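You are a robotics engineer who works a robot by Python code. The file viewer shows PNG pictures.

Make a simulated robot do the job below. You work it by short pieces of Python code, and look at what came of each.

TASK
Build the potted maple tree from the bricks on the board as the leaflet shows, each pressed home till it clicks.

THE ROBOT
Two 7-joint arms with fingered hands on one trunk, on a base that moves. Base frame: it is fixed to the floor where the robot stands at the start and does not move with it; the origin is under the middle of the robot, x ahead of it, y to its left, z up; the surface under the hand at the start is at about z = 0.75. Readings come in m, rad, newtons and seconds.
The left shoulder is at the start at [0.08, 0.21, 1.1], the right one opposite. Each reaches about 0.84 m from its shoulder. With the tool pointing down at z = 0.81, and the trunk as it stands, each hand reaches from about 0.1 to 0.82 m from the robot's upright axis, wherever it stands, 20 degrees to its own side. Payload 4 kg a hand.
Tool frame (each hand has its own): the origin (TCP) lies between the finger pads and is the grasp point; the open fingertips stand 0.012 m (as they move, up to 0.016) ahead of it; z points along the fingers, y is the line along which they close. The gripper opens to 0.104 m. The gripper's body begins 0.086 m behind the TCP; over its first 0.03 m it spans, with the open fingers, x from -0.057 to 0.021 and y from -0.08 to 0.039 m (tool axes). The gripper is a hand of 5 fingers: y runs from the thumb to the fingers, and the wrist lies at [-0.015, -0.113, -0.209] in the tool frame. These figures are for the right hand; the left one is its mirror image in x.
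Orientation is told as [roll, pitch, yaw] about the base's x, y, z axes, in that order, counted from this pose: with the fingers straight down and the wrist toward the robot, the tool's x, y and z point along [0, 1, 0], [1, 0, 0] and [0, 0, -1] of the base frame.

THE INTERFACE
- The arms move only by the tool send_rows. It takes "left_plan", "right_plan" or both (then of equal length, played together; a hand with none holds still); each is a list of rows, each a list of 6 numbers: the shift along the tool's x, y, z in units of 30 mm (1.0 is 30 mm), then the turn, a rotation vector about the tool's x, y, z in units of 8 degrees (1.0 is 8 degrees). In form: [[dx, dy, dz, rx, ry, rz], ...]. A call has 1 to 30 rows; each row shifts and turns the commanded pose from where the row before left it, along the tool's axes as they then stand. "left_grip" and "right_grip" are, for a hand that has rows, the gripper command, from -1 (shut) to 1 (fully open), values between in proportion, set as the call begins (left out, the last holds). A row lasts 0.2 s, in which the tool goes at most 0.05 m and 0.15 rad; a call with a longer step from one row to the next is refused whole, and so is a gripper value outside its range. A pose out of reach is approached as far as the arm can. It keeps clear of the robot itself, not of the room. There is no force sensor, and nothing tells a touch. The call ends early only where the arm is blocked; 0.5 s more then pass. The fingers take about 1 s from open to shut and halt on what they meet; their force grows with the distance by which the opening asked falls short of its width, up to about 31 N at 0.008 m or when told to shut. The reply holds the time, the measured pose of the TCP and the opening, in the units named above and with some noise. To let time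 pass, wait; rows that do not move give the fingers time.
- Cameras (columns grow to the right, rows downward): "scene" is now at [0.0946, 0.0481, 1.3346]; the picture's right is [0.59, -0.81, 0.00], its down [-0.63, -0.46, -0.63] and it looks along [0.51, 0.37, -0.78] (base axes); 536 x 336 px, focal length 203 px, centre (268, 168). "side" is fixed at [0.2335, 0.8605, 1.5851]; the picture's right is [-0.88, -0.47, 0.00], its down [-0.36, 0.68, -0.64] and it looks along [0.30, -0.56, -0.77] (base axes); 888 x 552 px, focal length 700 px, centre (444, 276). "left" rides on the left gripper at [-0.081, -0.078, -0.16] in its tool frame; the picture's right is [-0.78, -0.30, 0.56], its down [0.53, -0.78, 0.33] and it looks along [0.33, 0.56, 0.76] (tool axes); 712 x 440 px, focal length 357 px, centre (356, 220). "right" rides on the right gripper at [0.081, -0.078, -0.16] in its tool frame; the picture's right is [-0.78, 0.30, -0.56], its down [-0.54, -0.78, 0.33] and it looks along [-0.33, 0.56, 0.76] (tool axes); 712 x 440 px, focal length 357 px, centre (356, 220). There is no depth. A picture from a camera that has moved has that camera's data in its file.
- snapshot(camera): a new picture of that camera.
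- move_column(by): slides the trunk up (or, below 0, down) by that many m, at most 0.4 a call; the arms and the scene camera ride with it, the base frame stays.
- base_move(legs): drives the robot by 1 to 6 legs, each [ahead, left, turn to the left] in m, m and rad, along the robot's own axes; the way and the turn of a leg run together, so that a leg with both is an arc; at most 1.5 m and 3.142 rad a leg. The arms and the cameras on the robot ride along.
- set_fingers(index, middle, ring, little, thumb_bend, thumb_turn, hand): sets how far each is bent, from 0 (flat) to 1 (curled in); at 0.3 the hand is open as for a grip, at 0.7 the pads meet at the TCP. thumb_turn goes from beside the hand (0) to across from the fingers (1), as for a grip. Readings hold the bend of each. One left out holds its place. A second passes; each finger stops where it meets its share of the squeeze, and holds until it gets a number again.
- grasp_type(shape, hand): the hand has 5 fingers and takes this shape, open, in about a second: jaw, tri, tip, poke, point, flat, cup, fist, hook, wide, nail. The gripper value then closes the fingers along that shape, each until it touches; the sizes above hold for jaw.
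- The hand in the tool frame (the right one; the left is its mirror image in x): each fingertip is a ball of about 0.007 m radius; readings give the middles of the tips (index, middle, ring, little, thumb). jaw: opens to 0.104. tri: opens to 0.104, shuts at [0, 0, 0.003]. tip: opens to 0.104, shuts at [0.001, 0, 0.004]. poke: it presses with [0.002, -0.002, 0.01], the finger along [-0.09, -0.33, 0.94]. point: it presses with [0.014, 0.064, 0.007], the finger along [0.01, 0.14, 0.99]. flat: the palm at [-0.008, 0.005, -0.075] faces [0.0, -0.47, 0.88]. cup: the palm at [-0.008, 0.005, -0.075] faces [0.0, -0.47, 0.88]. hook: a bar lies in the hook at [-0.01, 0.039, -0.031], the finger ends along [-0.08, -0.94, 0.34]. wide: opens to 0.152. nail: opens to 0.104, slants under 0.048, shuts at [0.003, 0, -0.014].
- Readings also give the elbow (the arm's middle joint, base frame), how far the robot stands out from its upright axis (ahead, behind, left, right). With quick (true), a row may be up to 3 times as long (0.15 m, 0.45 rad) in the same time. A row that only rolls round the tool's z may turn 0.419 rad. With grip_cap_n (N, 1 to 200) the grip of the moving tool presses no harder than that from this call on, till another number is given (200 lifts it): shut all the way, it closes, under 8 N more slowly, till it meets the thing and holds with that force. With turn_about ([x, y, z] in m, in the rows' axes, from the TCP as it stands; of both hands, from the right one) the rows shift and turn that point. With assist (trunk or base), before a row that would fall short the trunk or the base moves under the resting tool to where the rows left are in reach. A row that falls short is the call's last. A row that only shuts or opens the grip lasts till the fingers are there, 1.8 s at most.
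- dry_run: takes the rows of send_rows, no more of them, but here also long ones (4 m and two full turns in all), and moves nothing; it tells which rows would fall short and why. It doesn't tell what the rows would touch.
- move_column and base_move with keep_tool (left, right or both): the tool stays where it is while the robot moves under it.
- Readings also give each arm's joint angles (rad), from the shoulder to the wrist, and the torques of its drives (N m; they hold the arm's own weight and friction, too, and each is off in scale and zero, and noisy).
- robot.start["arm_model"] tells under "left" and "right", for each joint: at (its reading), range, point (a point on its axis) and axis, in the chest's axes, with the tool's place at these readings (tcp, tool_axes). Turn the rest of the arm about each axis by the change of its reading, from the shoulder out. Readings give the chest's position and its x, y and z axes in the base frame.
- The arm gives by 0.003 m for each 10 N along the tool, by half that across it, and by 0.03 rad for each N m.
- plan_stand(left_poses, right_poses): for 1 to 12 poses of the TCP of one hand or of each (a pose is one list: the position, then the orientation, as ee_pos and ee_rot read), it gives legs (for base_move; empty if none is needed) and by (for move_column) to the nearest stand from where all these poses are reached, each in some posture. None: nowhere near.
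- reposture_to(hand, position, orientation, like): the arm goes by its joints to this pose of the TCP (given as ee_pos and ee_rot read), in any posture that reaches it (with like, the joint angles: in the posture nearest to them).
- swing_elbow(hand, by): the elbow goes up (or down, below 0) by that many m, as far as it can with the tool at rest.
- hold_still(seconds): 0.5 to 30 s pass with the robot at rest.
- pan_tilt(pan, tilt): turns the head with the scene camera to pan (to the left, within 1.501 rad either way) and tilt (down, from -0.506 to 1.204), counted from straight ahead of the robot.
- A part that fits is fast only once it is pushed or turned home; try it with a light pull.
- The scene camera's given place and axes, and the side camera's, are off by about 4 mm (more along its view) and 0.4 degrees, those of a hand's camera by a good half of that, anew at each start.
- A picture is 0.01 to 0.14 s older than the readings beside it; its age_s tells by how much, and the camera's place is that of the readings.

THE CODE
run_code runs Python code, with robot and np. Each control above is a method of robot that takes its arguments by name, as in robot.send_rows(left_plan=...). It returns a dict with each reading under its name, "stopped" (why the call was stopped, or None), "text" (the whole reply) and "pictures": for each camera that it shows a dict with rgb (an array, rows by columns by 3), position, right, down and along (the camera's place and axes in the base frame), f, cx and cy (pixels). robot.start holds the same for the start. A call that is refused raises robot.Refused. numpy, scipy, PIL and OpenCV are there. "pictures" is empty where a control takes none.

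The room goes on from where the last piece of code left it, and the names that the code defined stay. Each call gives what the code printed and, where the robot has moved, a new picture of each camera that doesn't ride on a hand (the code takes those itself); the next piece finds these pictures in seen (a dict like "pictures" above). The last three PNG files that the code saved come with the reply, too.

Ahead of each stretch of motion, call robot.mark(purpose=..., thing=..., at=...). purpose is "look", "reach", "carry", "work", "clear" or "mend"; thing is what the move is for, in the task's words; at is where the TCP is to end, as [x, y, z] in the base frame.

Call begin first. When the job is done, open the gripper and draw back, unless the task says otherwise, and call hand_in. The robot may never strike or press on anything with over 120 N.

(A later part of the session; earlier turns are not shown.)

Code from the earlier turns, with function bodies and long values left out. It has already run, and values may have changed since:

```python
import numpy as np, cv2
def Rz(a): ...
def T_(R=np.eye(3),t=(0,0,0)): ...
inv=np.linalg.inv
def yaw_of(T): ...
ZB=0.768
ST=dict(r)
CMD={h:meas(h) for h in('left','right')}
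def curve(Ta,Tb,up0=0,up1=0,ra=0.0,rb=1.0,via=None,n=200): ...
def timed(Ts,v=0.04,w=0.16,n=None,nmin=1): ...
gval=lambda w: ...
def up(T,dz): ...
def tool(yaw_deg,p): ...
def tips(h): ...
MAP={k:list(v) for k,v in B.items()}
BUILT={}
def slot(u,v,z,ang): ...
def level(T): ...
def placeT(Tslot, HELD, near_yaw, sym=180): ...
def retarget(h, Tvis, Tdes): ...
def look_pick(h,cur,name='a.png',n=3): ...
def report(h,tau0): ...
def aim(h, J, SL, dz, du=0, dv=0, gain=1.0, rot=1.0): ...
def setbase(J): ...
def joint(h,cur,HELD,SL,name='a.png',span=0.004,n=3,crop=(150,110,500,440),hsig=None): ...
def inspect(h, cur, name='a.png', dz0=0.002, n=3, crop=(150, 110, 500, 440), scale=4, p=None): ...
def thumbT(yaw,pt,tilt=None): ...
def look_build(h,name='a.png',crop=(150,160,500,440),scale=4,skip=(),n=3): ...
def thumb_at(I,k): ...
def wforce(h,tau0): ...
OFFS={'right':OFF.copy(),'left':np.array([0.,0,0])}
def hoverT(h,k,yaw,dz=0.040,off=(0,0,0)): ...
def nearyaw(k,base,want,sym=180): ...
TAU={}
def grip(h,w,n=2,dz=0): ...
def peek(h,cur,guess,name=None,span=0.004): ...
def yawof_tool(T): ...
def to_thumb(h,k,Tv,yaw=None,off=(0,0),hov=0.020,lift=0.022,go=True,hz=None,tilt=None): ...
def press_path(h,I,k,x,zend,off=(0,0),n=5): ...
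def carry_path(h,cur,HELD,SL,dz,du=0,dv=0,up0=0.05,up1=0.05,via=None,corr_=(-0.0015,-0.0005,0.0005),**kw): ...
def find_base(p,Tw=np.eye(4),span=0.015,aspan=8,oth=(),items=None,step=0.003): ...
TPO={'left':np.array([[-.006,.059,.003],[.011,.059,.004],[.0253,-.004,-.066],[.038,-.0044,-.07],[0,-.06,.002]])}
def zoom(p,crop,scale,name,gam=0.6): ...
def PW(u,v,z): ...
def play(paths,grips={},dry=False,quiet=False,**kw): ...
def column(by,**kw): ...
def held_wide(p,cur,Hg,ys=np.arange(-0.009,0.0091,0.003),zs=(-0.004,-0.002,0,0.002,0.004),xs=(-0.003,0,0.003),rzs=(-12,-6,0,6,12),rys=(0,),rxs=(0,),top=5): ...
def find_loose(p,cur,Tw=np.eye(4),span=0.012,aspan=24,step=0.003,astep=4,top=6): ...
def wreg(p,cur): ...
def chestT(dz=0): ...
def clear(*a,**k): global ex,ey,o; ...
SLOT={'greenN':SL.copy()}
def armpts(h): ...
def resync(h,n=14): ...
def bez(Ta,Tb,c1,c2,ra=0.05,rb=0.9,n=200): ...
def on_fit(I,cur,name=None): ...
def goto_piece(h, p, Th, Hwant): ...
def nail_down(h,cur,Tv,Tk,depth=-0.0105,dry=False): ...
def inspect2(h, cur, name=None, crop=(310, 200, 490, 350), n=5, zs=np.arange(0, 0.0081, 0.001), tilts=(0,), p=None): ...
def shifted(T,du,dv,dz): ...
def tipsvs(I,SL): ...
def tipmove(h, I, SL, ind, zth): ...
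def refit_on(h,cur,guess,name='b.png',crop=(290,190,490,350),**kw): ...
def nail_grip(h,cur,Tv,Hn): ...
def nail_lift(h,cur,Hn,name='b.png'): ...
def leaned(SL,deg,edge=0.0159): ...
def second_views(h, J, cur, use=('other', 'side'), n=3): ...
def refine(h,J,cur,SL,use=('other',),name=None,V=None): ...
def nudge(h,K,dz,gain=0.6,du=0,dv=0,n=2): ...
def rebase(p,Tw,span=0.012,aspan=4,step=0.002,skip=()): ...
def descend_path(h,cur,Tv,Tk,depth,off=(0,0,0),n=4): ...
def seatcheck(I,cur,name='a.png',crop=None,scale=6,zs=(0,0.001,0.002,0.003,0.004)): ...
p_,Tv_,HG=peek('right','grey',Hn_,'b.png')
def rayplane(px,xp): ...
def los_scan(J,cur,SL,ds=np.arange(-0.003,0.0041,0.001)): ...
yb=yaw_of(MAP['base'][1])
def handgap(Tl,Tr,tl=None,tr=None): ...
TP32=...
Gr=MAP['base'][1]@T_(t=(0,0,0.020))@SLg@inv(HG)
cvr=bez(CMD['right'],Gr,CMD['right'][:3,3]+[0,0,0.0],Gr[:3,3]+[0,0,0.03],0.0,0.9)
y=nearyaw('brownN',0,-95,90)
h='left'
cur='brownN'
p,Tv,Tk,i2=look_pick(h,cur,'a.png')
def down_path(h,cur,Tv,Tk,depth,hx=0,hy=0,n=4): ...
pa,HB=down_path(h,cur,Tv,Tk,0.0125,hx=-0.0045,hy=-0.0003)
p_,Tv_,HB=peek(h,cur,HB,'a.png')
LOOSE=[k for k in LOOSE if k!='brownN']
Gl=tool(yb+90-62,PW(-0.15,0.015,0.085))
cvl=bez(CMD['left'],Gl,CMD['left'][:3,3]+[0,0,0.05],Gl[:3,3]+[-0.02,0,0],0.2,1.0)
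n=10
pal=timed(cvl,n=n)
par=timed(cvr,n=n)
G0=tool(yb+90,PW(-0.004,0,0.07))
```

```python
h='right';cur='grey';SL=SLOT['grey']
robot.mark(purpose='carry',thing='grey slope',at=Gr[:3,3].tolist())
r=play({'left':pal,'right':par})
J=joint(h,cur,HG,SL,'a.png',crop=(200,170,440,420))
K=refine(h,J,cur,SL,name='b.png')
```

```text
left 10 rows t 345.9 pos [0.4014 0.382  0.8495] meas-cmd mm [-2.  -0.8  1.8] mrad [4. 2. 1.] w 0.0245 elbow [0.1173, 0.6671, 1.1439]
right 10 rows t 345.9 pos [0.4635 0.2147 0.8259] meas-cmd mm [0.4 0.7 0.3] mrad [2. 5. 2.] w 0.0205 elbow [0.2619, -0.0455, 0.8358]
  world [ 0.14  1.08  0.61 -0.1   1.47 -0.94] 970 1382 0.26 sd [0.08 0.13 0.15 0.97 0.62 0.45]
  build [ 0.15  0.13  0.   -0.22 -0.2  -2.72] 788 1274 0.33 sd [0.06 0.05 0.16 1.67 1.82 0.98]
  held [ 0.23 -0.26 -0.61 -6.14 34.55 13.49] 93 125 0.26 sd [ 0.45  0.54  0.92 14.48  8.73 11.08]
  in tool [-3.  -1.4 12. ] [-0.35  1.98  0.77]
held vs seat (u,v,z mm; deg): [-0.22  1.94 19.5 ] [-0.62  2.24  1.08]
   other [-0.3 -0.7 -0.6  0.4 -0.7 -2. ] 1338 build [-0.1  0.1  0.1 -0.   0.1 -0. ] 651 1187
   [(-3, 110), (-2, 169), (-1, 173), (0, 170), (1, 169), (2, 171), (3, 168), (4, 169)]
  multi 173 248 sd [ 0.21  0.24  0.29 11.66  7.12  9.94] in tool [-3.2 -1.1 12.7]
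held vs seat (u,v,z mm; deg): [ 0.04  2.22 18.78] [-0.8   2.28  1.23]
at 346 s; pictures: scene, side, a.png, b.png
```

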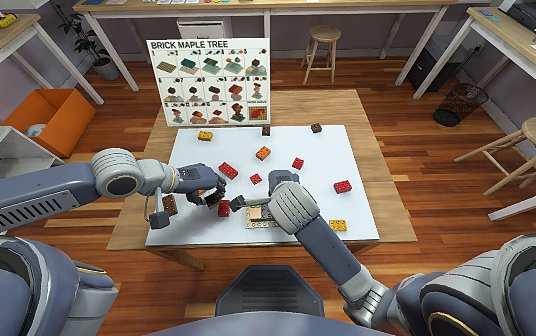

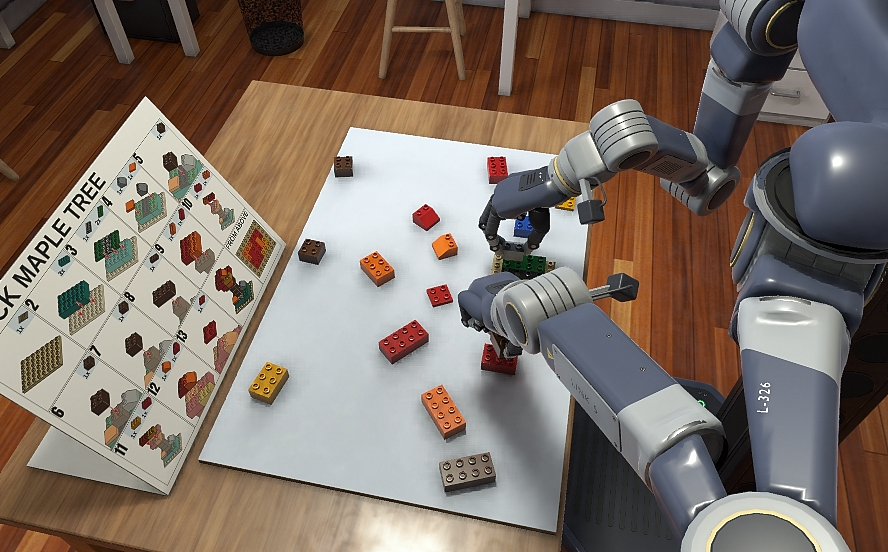

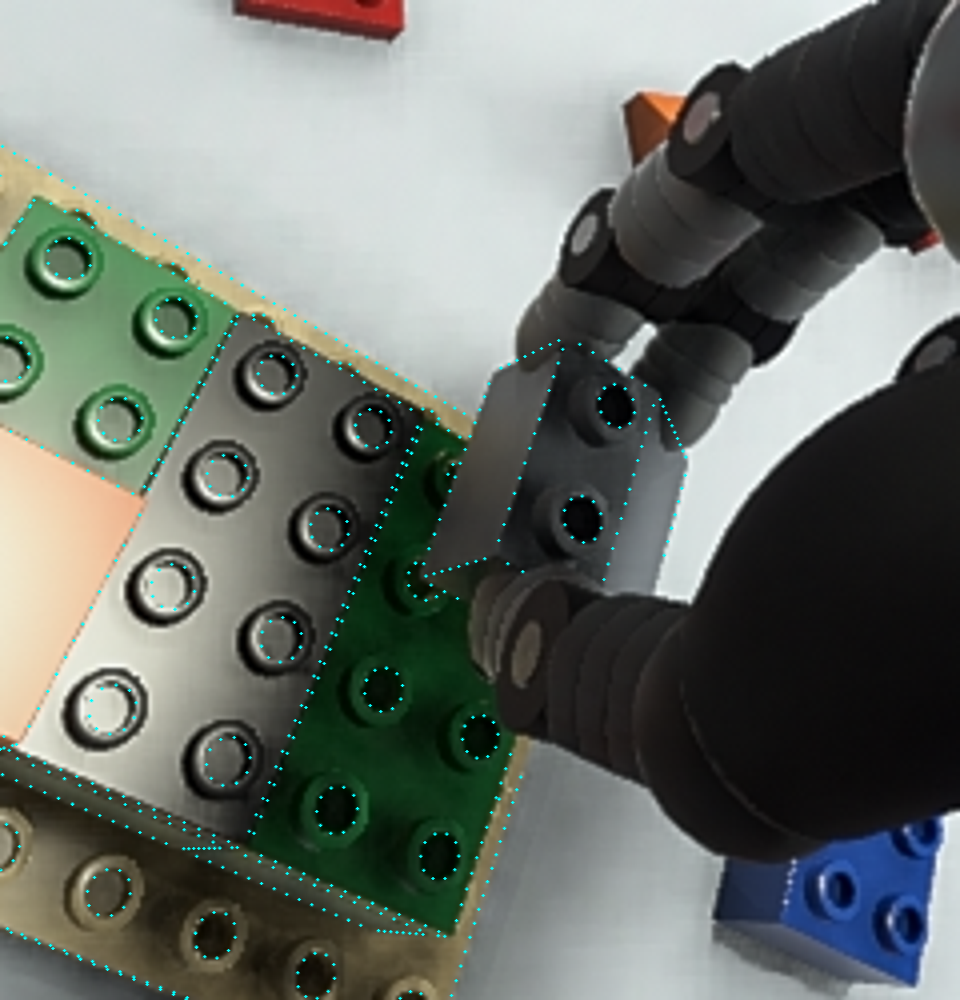

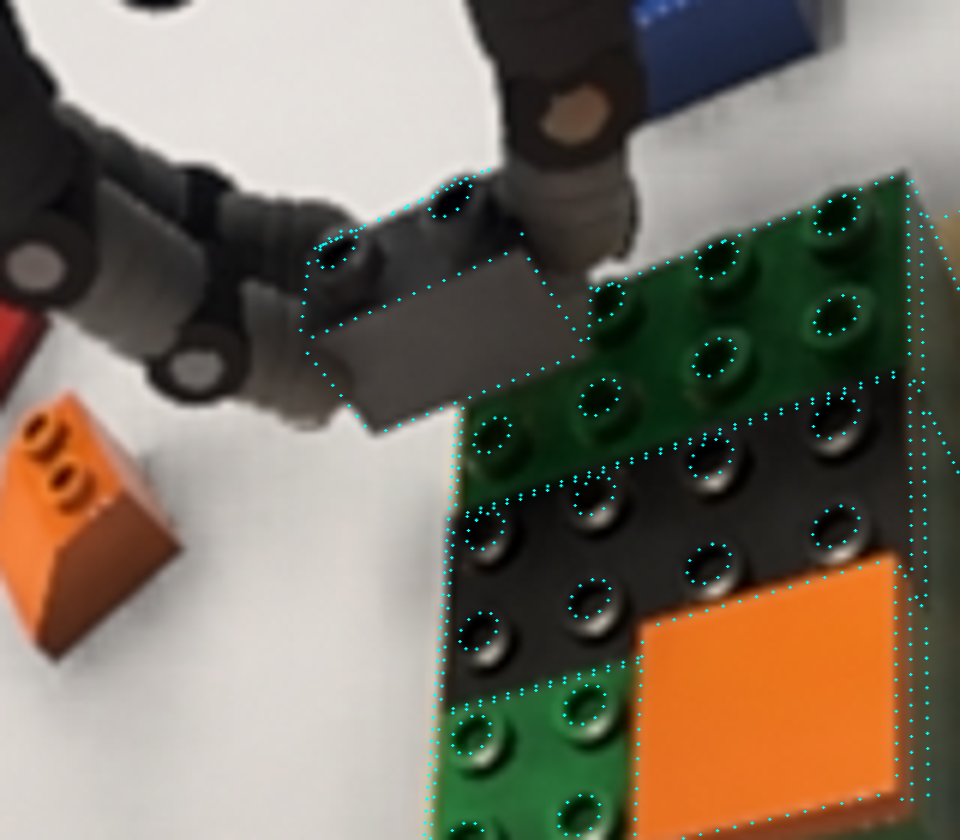

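```python
def approach(h,K,SL,dz=0.008,g=0.8,rot=0.9,du=0,dv=0):
    G=aim(h,K,SL,dz,du,dv,gain=1.0,rot=rot);G0=aim(h,K,SL,dz,K['x'][0],K['x'][1],gain=1.0,rot=rot)
    G[:3,3]=G0[:3,3]+(G[:3,3]-G0[:3,3])*g;H=K['x'][2]-dz
    return [up(G,H*0.6),up(G,H*0.2),G]
r=play({h:approach(h,K,SL)});TAU[h]=ST[h+'_joint torques']
J=joint(h,cur,K['H'],SL,None,span=0.002);K=refine(h,J,cur,SL,name='b.png')
```

```text
right 3 rows t 347.0 pos [0.4613 0.2128 0.8147] meas-cmd mm [ 0.2 -1.1 -0. ] mrad [ 1. -4. -2.] w 0.0211 elbow [0.2561, -0.0522, 0.8351]
  world [-1.23  1.12 -1.33  0.21  0.59  1.5 ] 879 1242 0.26 sd [0.08 0.12 0.17 0.97 0.65 0.48]
  build [-0.06  0.09  0.09 -0.75  1.28 -2.93] 757 1314 0.32 sd [0.04 0.05 0.15 1.63 1.59 0.92]
  held [-0.02 -0.07  0.38 -5.68  1.   17.46] 90 129 0.25 sd [ 0.51  0.52  0.89 14.43  8.87 11.92]
  in tool [-3.2 -1.2 12.3] [-0.33  0.06  1.  ]
held vs seat (u,v,z mm; deg): [ 1.03 -0.06  7.42] [ 0.03 -0.12  0.87]
   other [-0.3 -0.7 -0.5  0.7 -0.7 -1.7] 1315 build [ 0.   0.   0.  -0.   0.1  0.3] 628 1111
   [(-3, 143), (-2, 152), (-1, 156), (0, 157), (1, 162), (2, 159), (3, 161), (4, 138)]
  multi 162 259 sd [ 0.28  0.28  0.4  12.1   7.55 10.8 ] in tool [-3.5 -0.9 12.9]
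held vs seat (u,v,z mm; deg): [1.33 0.27 6.87] [ 0.12 -0.07  1.02]
at 347 s; pictures: scene, side, b.png
```

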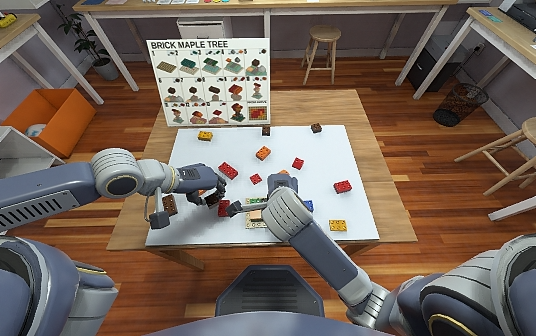

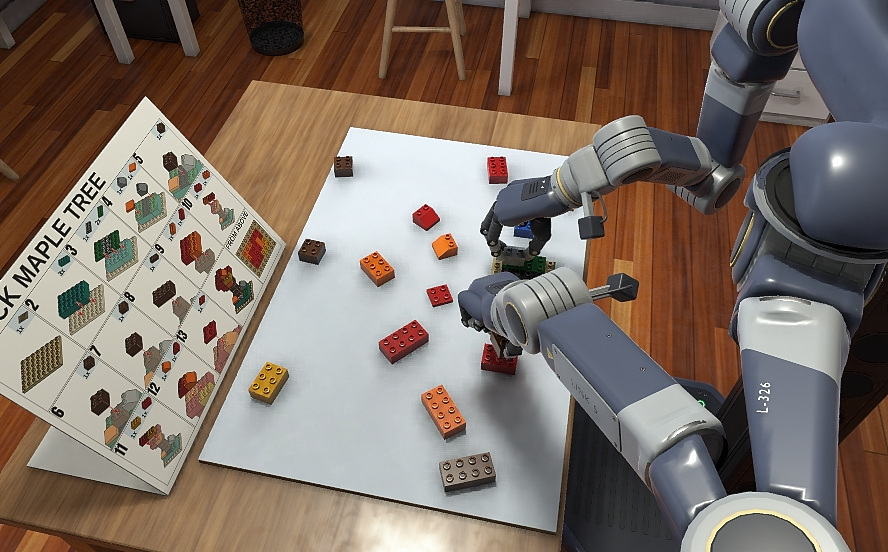

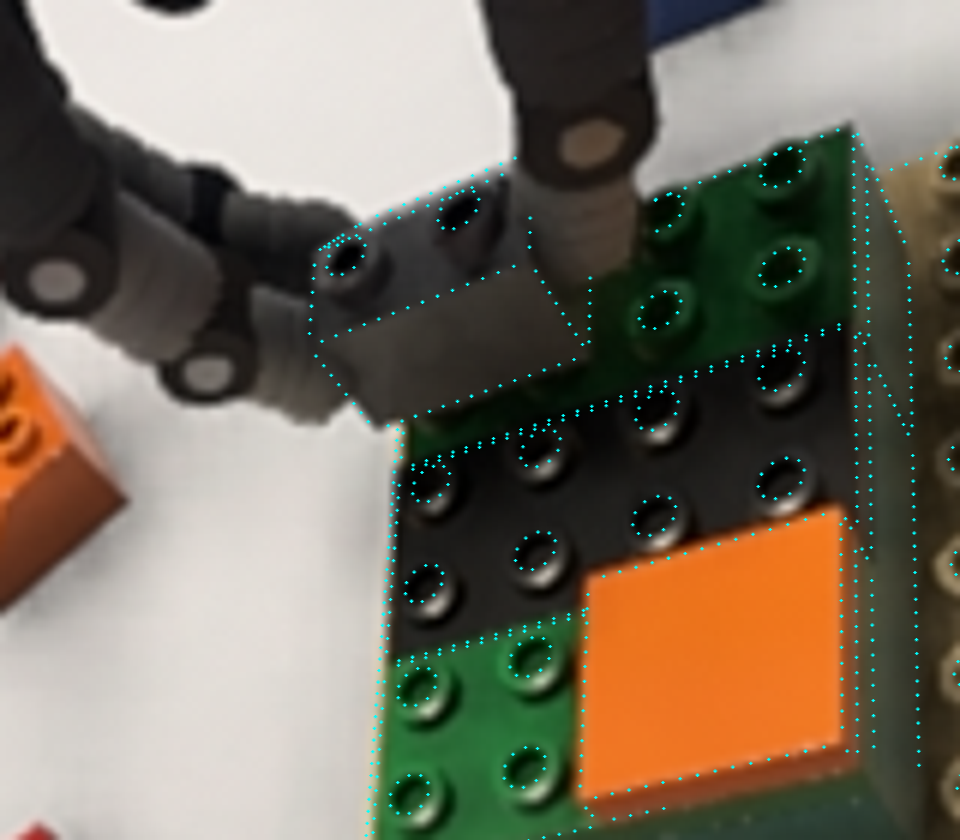

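```python
K['x'][:2]=(K['x'][:2]+J['x'][:2])/2
r=play({h:nudge(h,K,0.001,gain=0.7,n=3)});print('F',np.round(wforce(h,TAU[h]),1))
J=joint(h,cur,K['H'],SL,None,span=0.002);K=refine(h,J,cur,SL,name='b.png')
```

```text
right 3 rows t 348.1 pos [0.4622 0.2135 0.811 ] meas-cmd mm [ 1.4 -1.2  2.1] mrad [ 1. -6. -2.] w 0.0194 elbow [0.2516, -0.0527, 0.838]
F [ 0.5 -1.4  6.9]
  world [ 0.02  1.15 -0.28 -1.11  0.69  0.04] 905 1266 0.26 sd [0.08 0.11 0.15 0.93 0.61 0.47]
  build [-0.02  0.06  0.19 -1.06  0.7  -2.82] 755 1293 0.31 sd [0.04 0.05 0.15 1.63 1.68 0.89]
  held [ -0.12   0.08   0.74  -6.14 -14.75   3.25] 88 127 0.27 sd [ 0.56  0.57  0.96 15.42  9.14 12.71]
  in tool [-3.5 -0.9 12.2] [-0.35 -0.85  0.19]
held vs seat (u,v,z mm; deg): [0.39 0.29 4.99] [-0.06 -0.83  1.22]
   other [-0.2 -0.7 -0.6  0.6 -0.5 -2.1] 1318 build [-0.   0.  -0.  -0.   0.1  0.3] 616 1105
   [(-3, 140), (-2, 152), (-1, 155), (0, 160), (1, 163), (2, 165), (3, 145), (4, 121)]
  multi 165 252 sd [ 0.3   0.31  0.44 13.13  7.89 11.56] in tool [-4.  -0.3 13.1]
held vs seat (u,v,z mm; deg): [0.91 0.85 4.13] [ 0.08 -0.86  1.43]
at 348 s; pictures: scene, side, b.png
```

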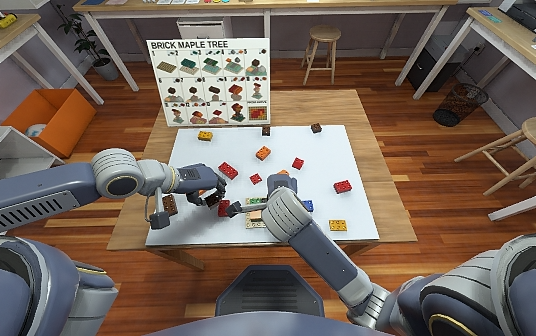

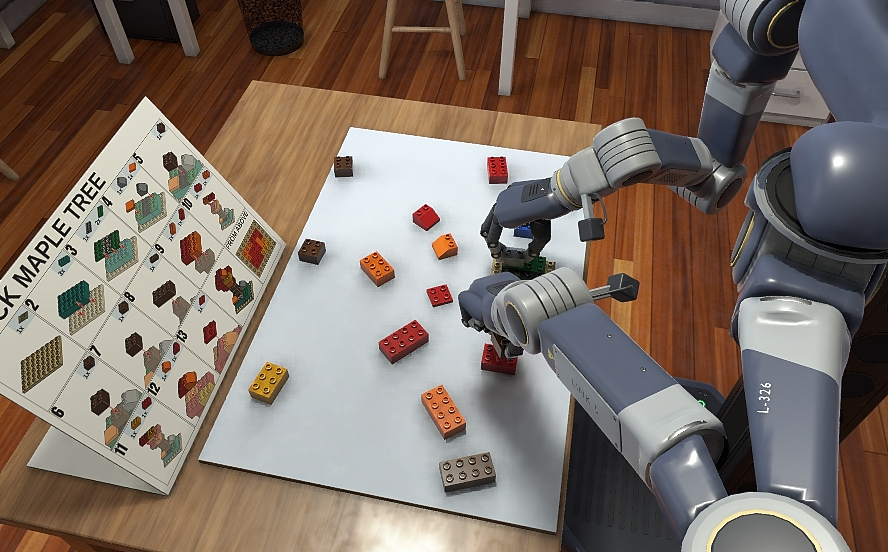

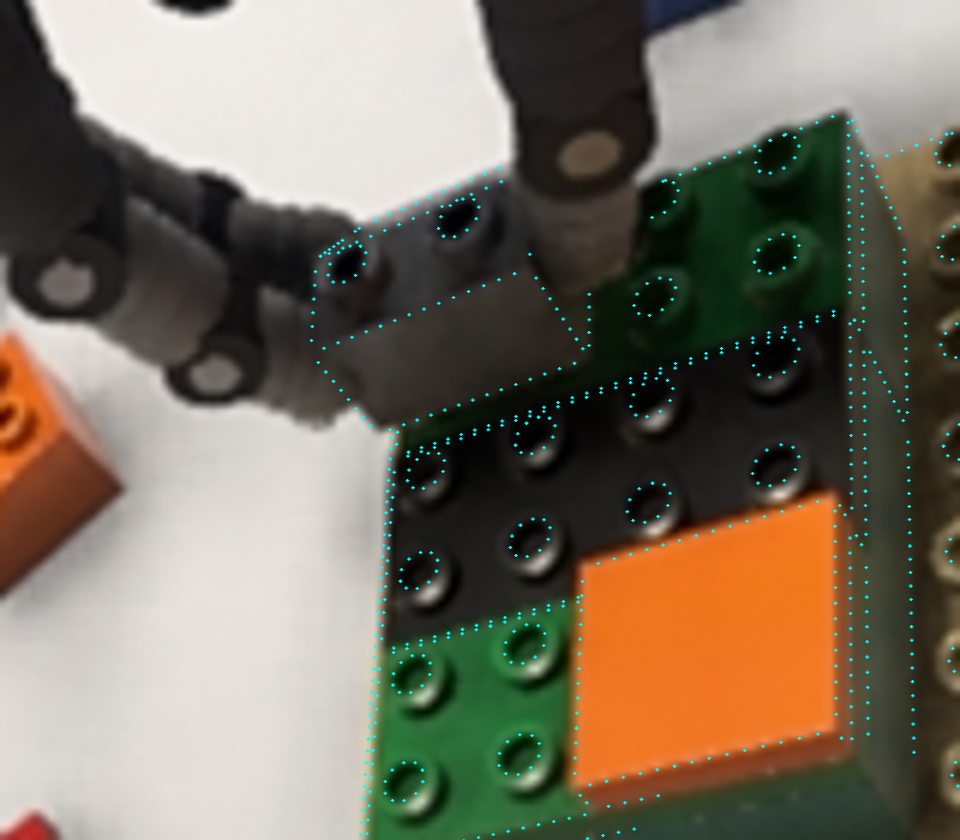

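```python
def square(h,K,lift,down,g=0.8,n=3,x=None):
    x=K['x'] if x is None else x;c=K['Th'][:3,3];Tt=K['p']['tool'];Rn=Rz(-x[5]*g);T1=CMD[h].copy();T1[:3,:3]=Rn@T1[:3,:3]
    T1[:3,3]+=K['Tb'][:3,:3]@np.array([-x[0]*g,-x[1]*g,0])+(Rn-np.eye(3))@(Tt[:3,3]-c)
    return [up(CMD[h],lift*0.8),up(T1,lift)]+[up(T1,lift-(lift+down)*(i+1)/n) for i in range(n)]
xm=(K['x']+J['x'])/2
r=play({h:square(h,K,0.004,0.001,x=xm)});print('F',np.round(wforce(h,TAU[h]),1))
J=joint(h,cur,K['H'],SL,None,span=0.002);K=refine(h,J,cur,SL,name='b.png')
```

```text
right 5 rows t 349.6 pos [0.4612 0.2136 0.809 ] meas-cmd mm [ 0.9 -1.4  1.1] mrad [ 0. -5. -1.] w 0.0209 elbow [0.2531, -0.0521, 0.8391]
F [ 0.1 -1.9  7.1]
  world [-0.16 -0.06 -0.67 -0.32  0.56  0.62] 887 1265 0.25 sd [0.08 0.11 0.17 0.92 0.63 0.48]
  build [ 0.23  0.16  0.15 -1.12  0.24 -2.94] 740 1280 0.31 sd [0.04 0.05 0.15 1.63 1.67 0.87]
  held [  0.07  -0.04   0.9    9.48 -25.94  -9.22] 84 124 0.27 sd [ 0.68  0.72  1.16 16.44 10.83 12.56]
  in tool [-4.4 -0.2 12.2] [ 0.54 -1.49 -0.53]
held vs seat (u,v,z mm; deg): [0.02 0.39 2.86] [ 0.64 -2.34 -0.08]
   other [-0.2 -0.6 -0.6  0.6 -0.5 -2. ] 1313 build [ 0.   0.1 -0.  -0.   0.1  0.8] 615 1077
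   [(-3, 162), (-2, 169), (-1, 171), (0, 171), (1, 165), (2, 155), (3, 126), (4, 97)]
  multi 171 254 sd [ 0.27  0.3   0.39 12.21  7.7  11.09] in tool [-3.9 -0.8 11.3]
held vs seat (u,v,z mm; deg): [-0.56 -0.25  3.72] [ 0.28 -2.09 -0.24]
at 350 s; pictures: scene, side, b.png
```

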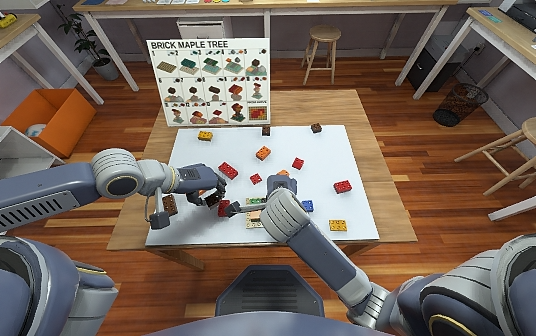

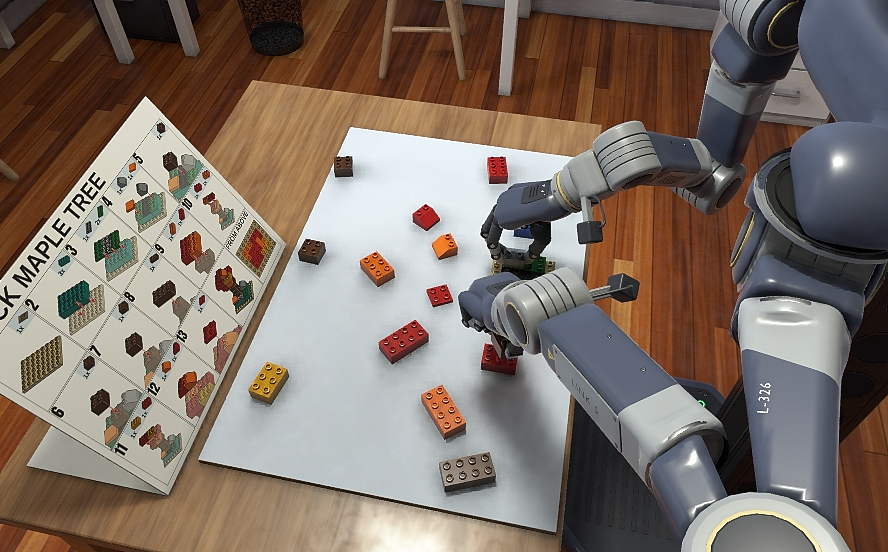

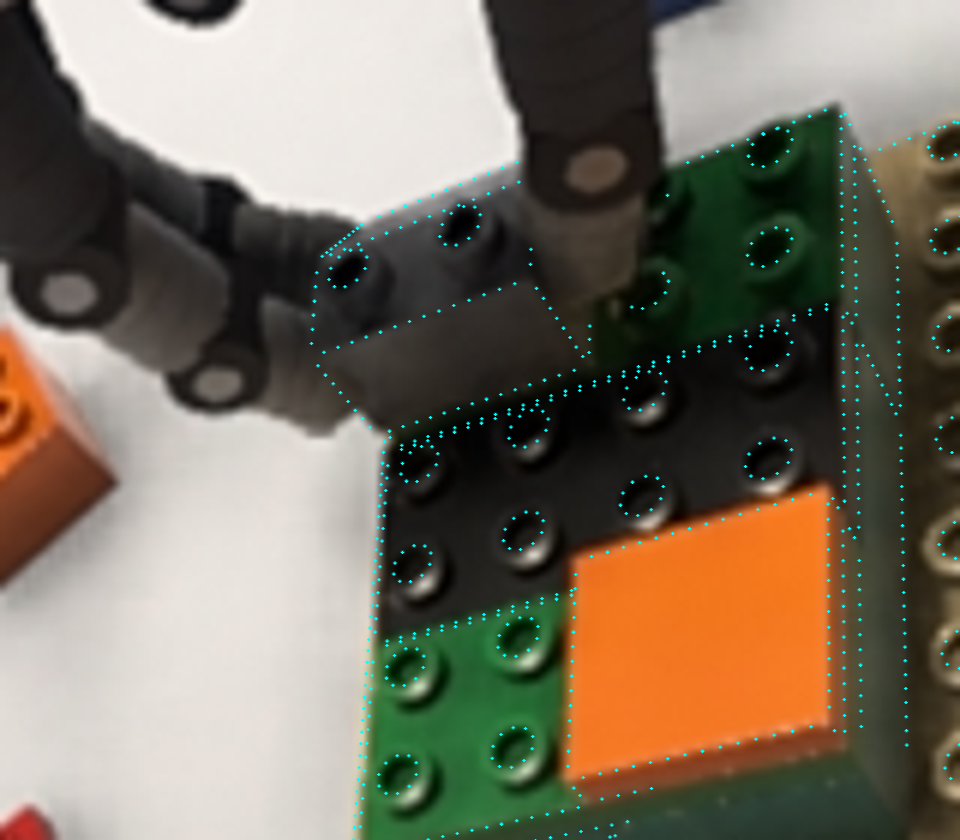

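```python
setbase(J);BUILT[cur]=SL.copy()
pa=to_thumb(h,cur,J['Tv'],yaw=yb+90,off=(-0.0055,0),hov=0.022,lift=0.026)
print(len(pa),clear(h,pa[3:],tp=TPO[h]),handgap([CMD['left']]*len(pa),pa,tr=TPO['right']));play({h:pa},dry=True)
robot.mark(purpose='reach',thing='grey slope',at=pa[-1][:3,3].tolist())
r=play({h:pa},{h:1.0})
I=inspect(h,cur,'a.png',crop=(170,250,420,440),dz0=0.003);x=thumb_at(I,cur)
```

```text
8 [(9.7, 'grey', 4.0), (21.5, 'greenF', 0.0), (22.8, 'black', 0.0), (27.8, 'tealA2', 0.0)] (61, 0, [-0.0, 15.0, -90.0, 27.0], [85.0, -85.0, -168.0, 32.0])
8 rows every row is in reach
right fingertips at the last pose, as now bent (base frame): [[0.527, 0.247, 0.855], [0.534, 0.231, 0.855], [0.498, 0.202, 0.912], [0.5, 0.19, 0.917], [0.496, 0.228, 0.845]]
right 8 rows t 351.7 pos [0.5126 0.2334 0.8551] meas-cmd mm [-0.3  0.3  0.7] mrad [-2.  0.  0.] w 0.0978 elbow [0.2551, -0.0499, 0.8354]
  world [-2.2  0.2 -0.7  0.2 -1.8 -0.7] 952 build [ 0.2 -0.  -0.2  1.4  0.  -0.4] 289 479 | brick 46 62 sd [ 0.62 13.1  12.63]
held vs seat (u,v,z mm; deg): [-0.06  0.06  2.18] [-0.78 -1.28 -0.  ]
  tcp vs seat [-5.8 57.6 60. ] vis-cmd [1.8 0.3 0.3]
  thumb vs seat [-5.8  2.  42. ]
at 352 s; pictures: scene, side, a.png
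```

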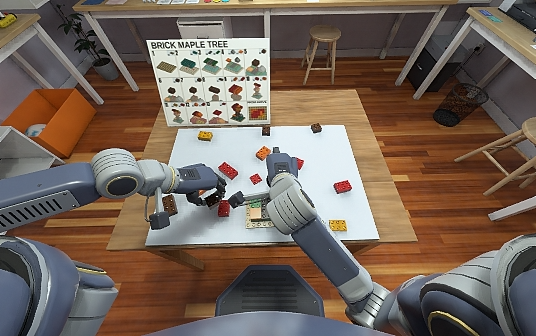

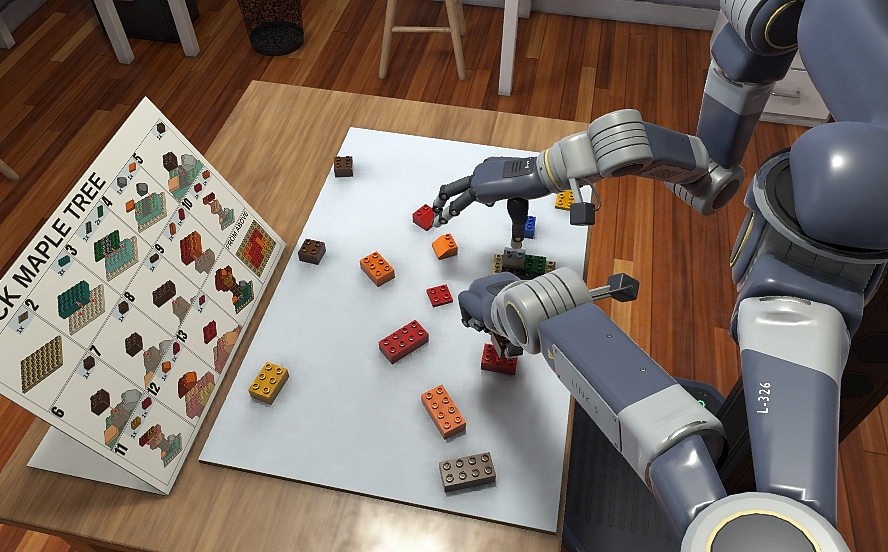

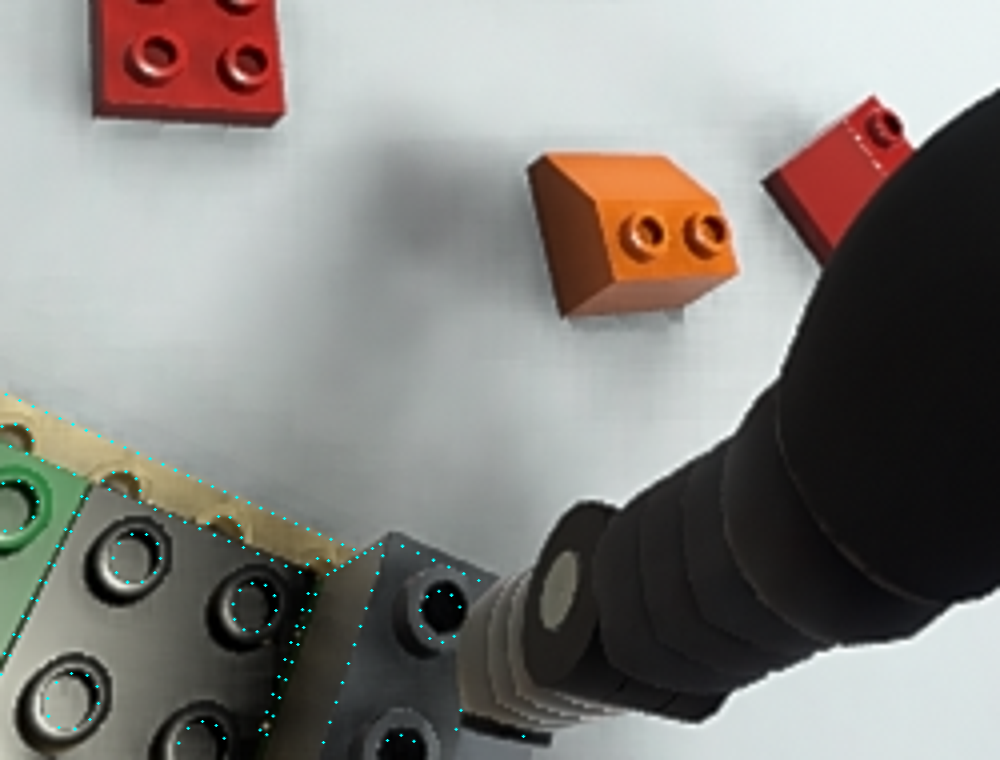

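```python
setbase(I);tau=ST[h+'_joint torques']
pa=press_path(h,I,cur,x,0.012,off=(-0.004,0.0012))
robot.mark(purpose='work',thing='grey slope',at=pa[-1][:3,3].tolist())
r=play({h:pa});print('F',np.round(wforce(h,tau),1))
I2=inspect(h,cur,'a.png',crop=(170,250,420,440),dz0=0.001);x2=thumb_at(I2,cur)
Il=look_build('left',None,skip=(cur,));seatcheck(Il,cur,'b.png')
```

```text
right 5 rows t 353.1 pos [0.5118 0.2318 0.8381] meas-cmd mm [-0.9  0.6 13.7] mrad [-2. 33.  5.] w 0.1027 elbow [0.2456, -0.0548, 0.8379]
F [ 2.  -9.7 28.8]
  world [-1.   0.2 -0.7 -0.3  0.5 -0.7] 894 build [ 0.1 -0.1  0.1  1.2 -0.3  0.6] 293 500 | brick 48 71 sd [ 0.54 15.11 11.59]
held vs seat (u,v,z mm; deg): [ 0.01 -0.02 -0.14] [ 0.69  0.19 -0.01]
  tcp vs seat [-4.9 55.2 43.7] vis-cmd [-0.   0.7 14.1]
  thumb vs seat [-4.2 -2.6 27. ]
  world [-0.3 -0.5 -0.5  1.5  0.6  0.3] 785 build [-0.3 -0.3  0.4 -2.7 -0.4 -1.6] 832 1335
  seat check (good, z): [(76, np.float64(0.28)), (73, np.float64(0.52)), (75, np.float64(0.89)), (40, np.float64(2.0)), (37, np.float64(3.25))] of 159
at 353 s; pictures: scene, side, a.png, b.png
```

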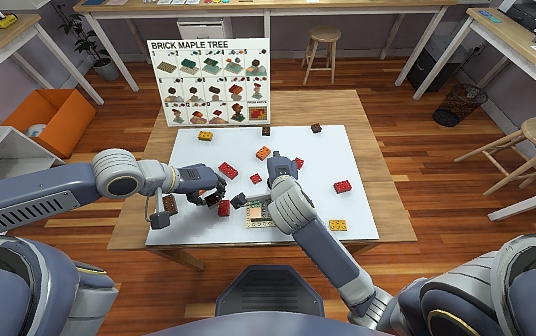

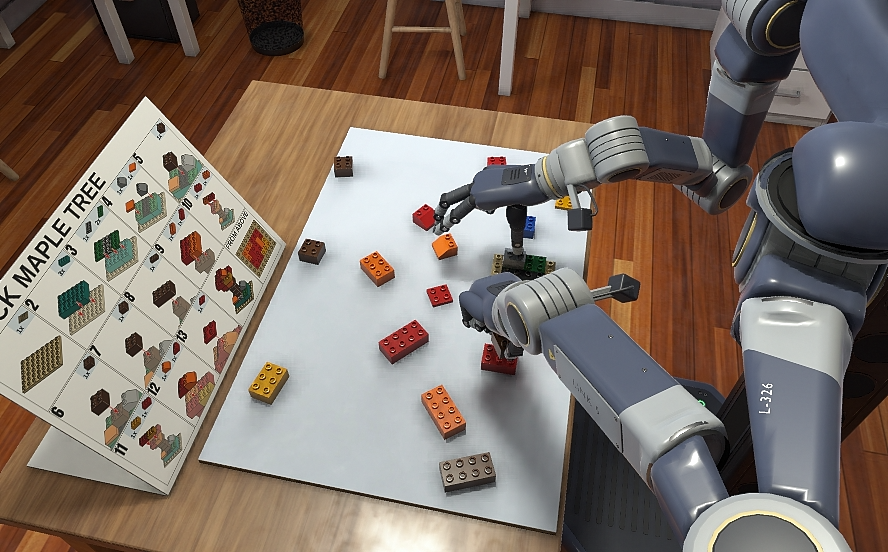

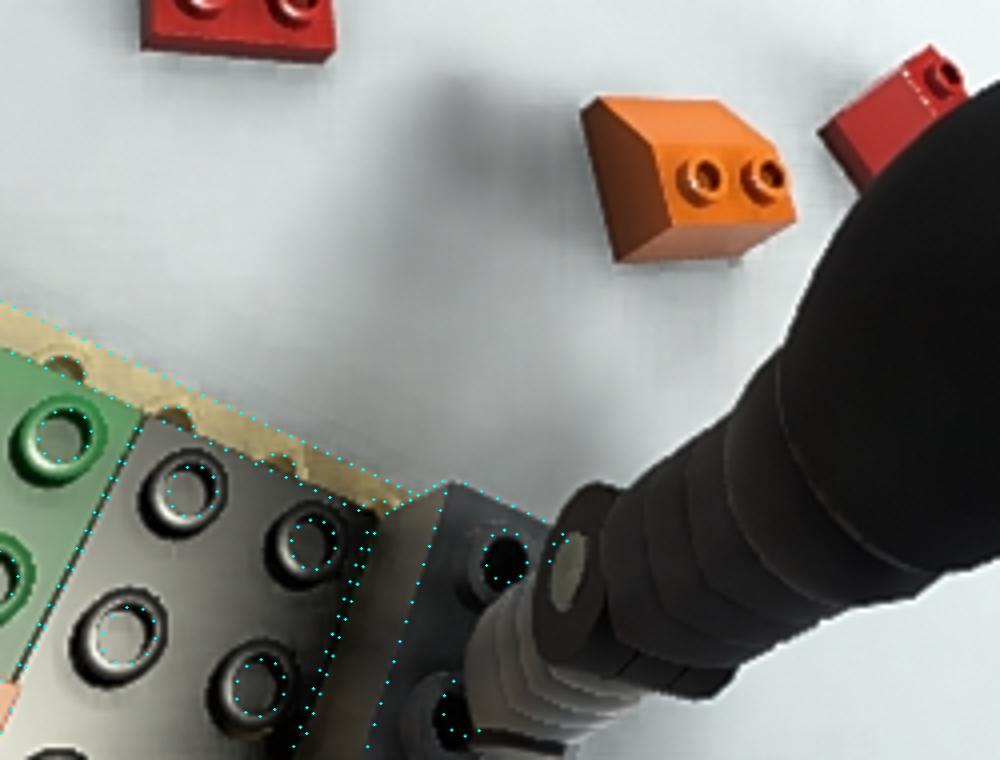

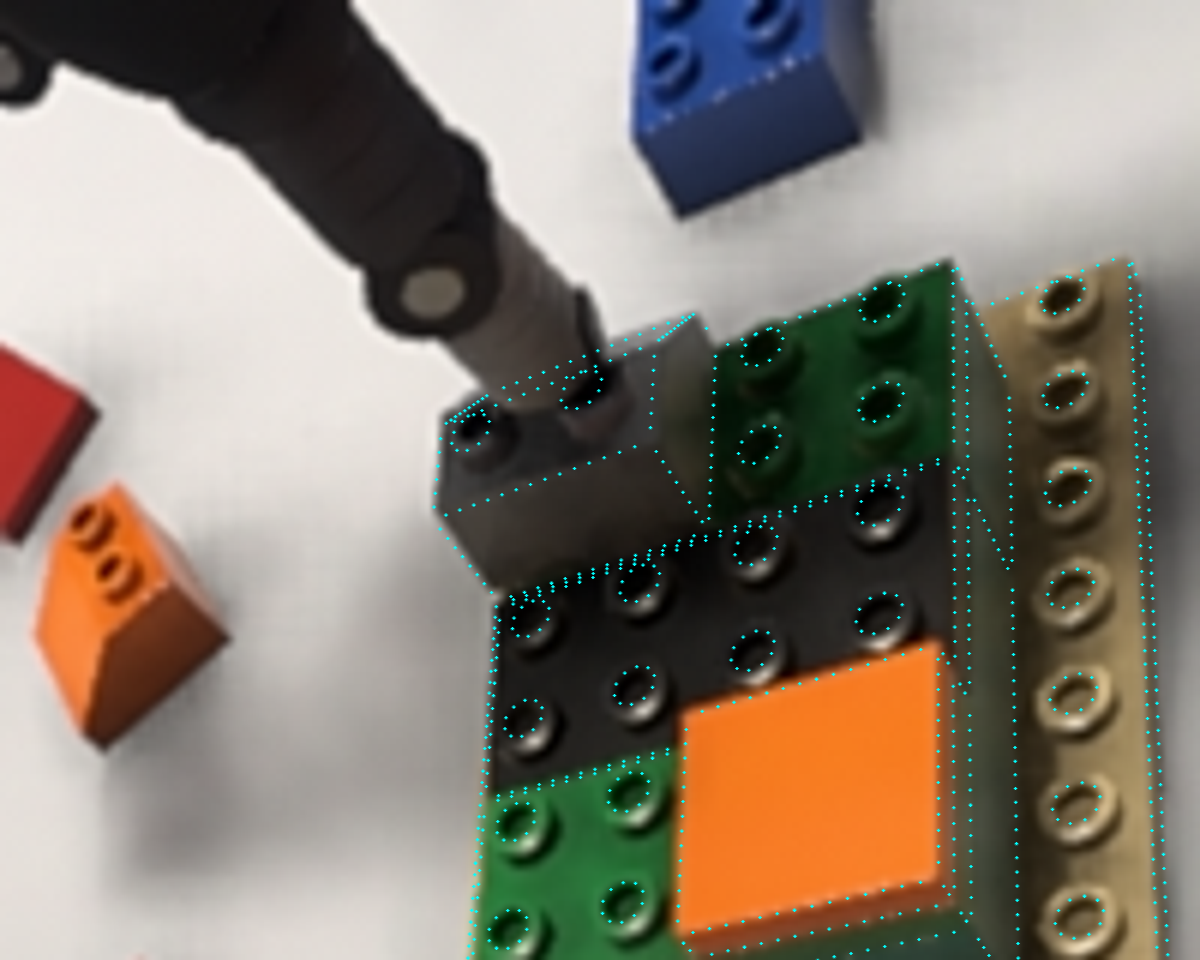

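```python
setbase(I2);yb=yaw_of(MAP['base'][1])
SLOT['brownN']=slot(4,3,0.032,0);SLOT['brownR']=slot(4,3,0.0512,0);SLOT['brownF']=slot(4,3,0.0704,0)
T0=CMD['right'];T1=up(T0,0.038)
y=nearyaw('brownR',0,30,90);Gr=hoverT('right','brownR',y,0.046);print(y)
par=[up(T0,0.012),up(T0,0.025),T1]+timed(bez(T1,Gr,T1[:3,3]+[0,0,0.04],Gr[:3,3]+[0,0,0.06],0.1,0.9))
Tt,a=placeT(MAP['base'][1]@SLOT['brownN'],HB,18,90);SLOT['brownN']=SLOT['brownN']@T_(Rz(np.radians(a)));SLn=SLOT['brownN']
Gl=MAP['base'][1]@T_(t=(-0.004,0,0.024))@SLn@inv(HB);Gl[:3,3]-=np.array((-0.0015,-0.0005,0.0005))
pl_=timed(bez(CMD['left'],Gl,CMD['left'][:3,3]+[0,-0.04,0.01],Gl[:3,3]+[0,0.02,0.02],0.0,0.9),v=0.03);print(len(par),len(pl_))
n=max(len(par),len(pl_)+6);pal=[CMD['left']]*(n-len(pl_))+pl_;par=par+[par[-1]]*(n-len(par))
print(clear('right',par[3:],tp=TP32['right']),clear('left',pal,held=(MAP['brownN'][0],HB),tp=tips('left')),handgap(pal,par))
play({'left':pal+[up(Gl,-0.02)],'right':par+[up(Gr,-0.034)]},dry=True)
```

```text
32.675942365378305
15 12
[(21.9, 'brownR', 11.5), (32.8, 'grey', 0.0), (51.7, 'greenF', 0.0), (54.0, 'black', 0.0)] [(4.7, 'grey', 17.0), (17.9, 'tile', 17.0), (19.3, 'black', 17.0), (19.3, 'greenN', 17.0)] (60, 0, [-0.0, 15.0, -90.0, 27.0], [85.0, -85.0, -168.0, 32.0])
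19 rows every row is in reach
left fingertips at the last pose, as now bent (base frame): [[0.457, 0.24, 0.809], [0.452, 0.257, 0.809], [0.423, 0.267, 0.877], [0.418, 0.278, 0.882], [0.415, 0.237, 0.809]]
right fingertips at the last pose, as now bent (base frame): [[0.86, 0.173, 0.771], [0.871, 0.158, 0.77], [0.824, 0.109, 0.829], [0.829, 0.099, 0.836], [0.767, 0.101, 0.773]]
at 353 s; pictures: scene, side
```

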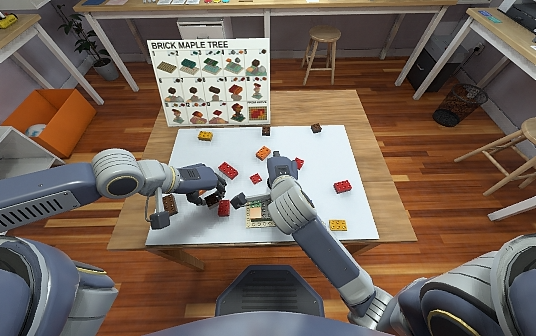

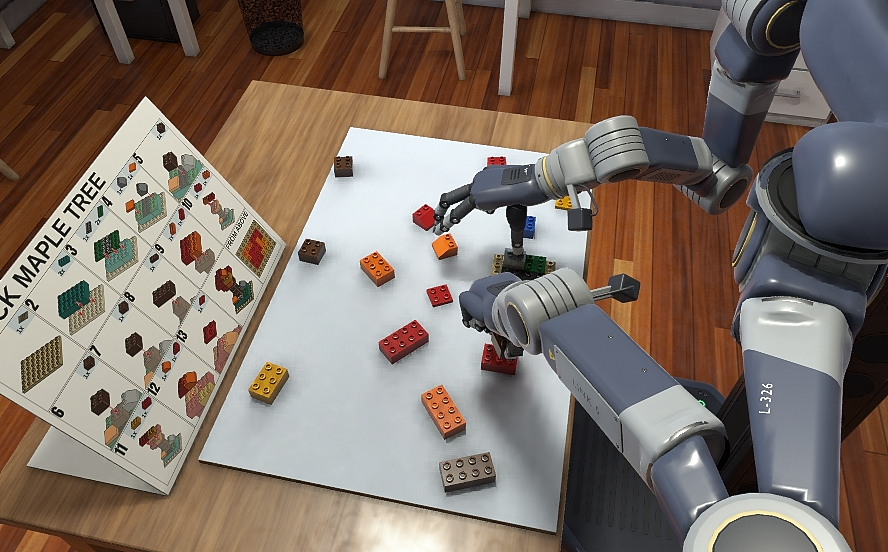

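```python
robot.mark(purpose='clear',thing='grey slope',at=T1[:3,3].tolist())
r=play({'right':par[:3]})
h='left';cur='brownN';SL=SLn
robot.mark(purpose='carry',thing='brown 2x2 brick (right hand reaches for the next)',at=Gl[:3,3].tolist())
r=play({'left':pal[3:],'right':par[3:]},{'right':gval(0.056)})
J=joint(h,cur,HB,SL,'a.png',crop=(190,170,440,420));K=refine(h,J,cur,SL,use=('side',),name='b.png')
seatcheck(J,'grey',None)
pg,Tvg,Tkg,ig=look_pick('right','brownR','c.png')
```

```text
right 3 rows t 354.2 pos [0.5117 0.2326 0.8616] meas-cmd mm [-1.   1.4 -0.8] mrad [-4.  2.  2.] w 0.0977 elbow [0.259, -0.0478, 0.8366]
left 15 rows t 358.6 pos [0.4349 0.2413 0.8326] meas-cmd mm [-0.9 -2.1  0.9] mrad [ 8. -2.  1.] w 0.0246 elbow [0.3116, 0.5053, 0.9353]
right 15 rows t 358.6 pos [0.8175 0.1351 0.8079] meas-cmd mm [ 1.   1.2 -1. ] mrad [ 3. -1. -1.] w 0.055 elbow [0.4549, -0.0133, 0.9149]
  world [-1.26  0.41 -0.1   0.56 -0.35  0.23] 939 1355 0.28 sd [0.11 0.11 0.16 0.77 0.74 0.47]
  build [ 0.01 -0.21  0.26 -1.78 -2.08 -0.08] 626 1180 0.3 sd [0.07 0.09 0.23 2.31 2.04 1.29]
  held [-0.39  0.68  0.56  0.01  5.31 15.33] 109 163 0.29 sd [ 0.32  0.45  0.76 16.82 12.91  9.69]
  in tool [-4.1 -0.9 13. ] [0.   0.3  0.88]
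held vs seat (u,v,z mm; deg): [-2.9   0.42 25.1 ] [0.32 0.2  0.99]
   side [ 0.  -0.1 -0.2 -0.3 -0.2 -0. ] 2704 build [-0.   0.1  0.  -0.   0.  -0.8] 652 1051
   [(-3, 154), (-2, 159), (-1, 173), (0, 185), (1, 191), (2, 188), (3, 190), (4, 179)]
  multi 191 333 sd [ 0.14  0.2   0.3  14.89 12.29  8.66] in tool [-3.7 -0.5 13.8]
held vs seat (u,v,z mm; deg): [-3.24  0.85 24.29] [0.41 0.17 1.03]
  seat check (good, z): [(66, np.float64(0.57)), (70, np.float64(0.83)), (66, np.float64(1.21)), (47, np.float64(2.65)), (50, np.float64(3.53))] of 152
world [ 0.75 -0.09  1.21  0.41  0.08 -0.5 ] 84 114 0.22
brick [ 0.03  0.27  0.02 -0.1   0.    0.69] 141 188 0.23 sd [0.12 0.12 0.19 1.97 1.97 8.09]
vis-cmd [ 1.7  1.2 -0.5] [ 1.5 -2.3 -1.4] brick in tool [ 0.7 -2.  45.8]
at 359 s; pictures: scene, side, a.png, b.png, c.png
```

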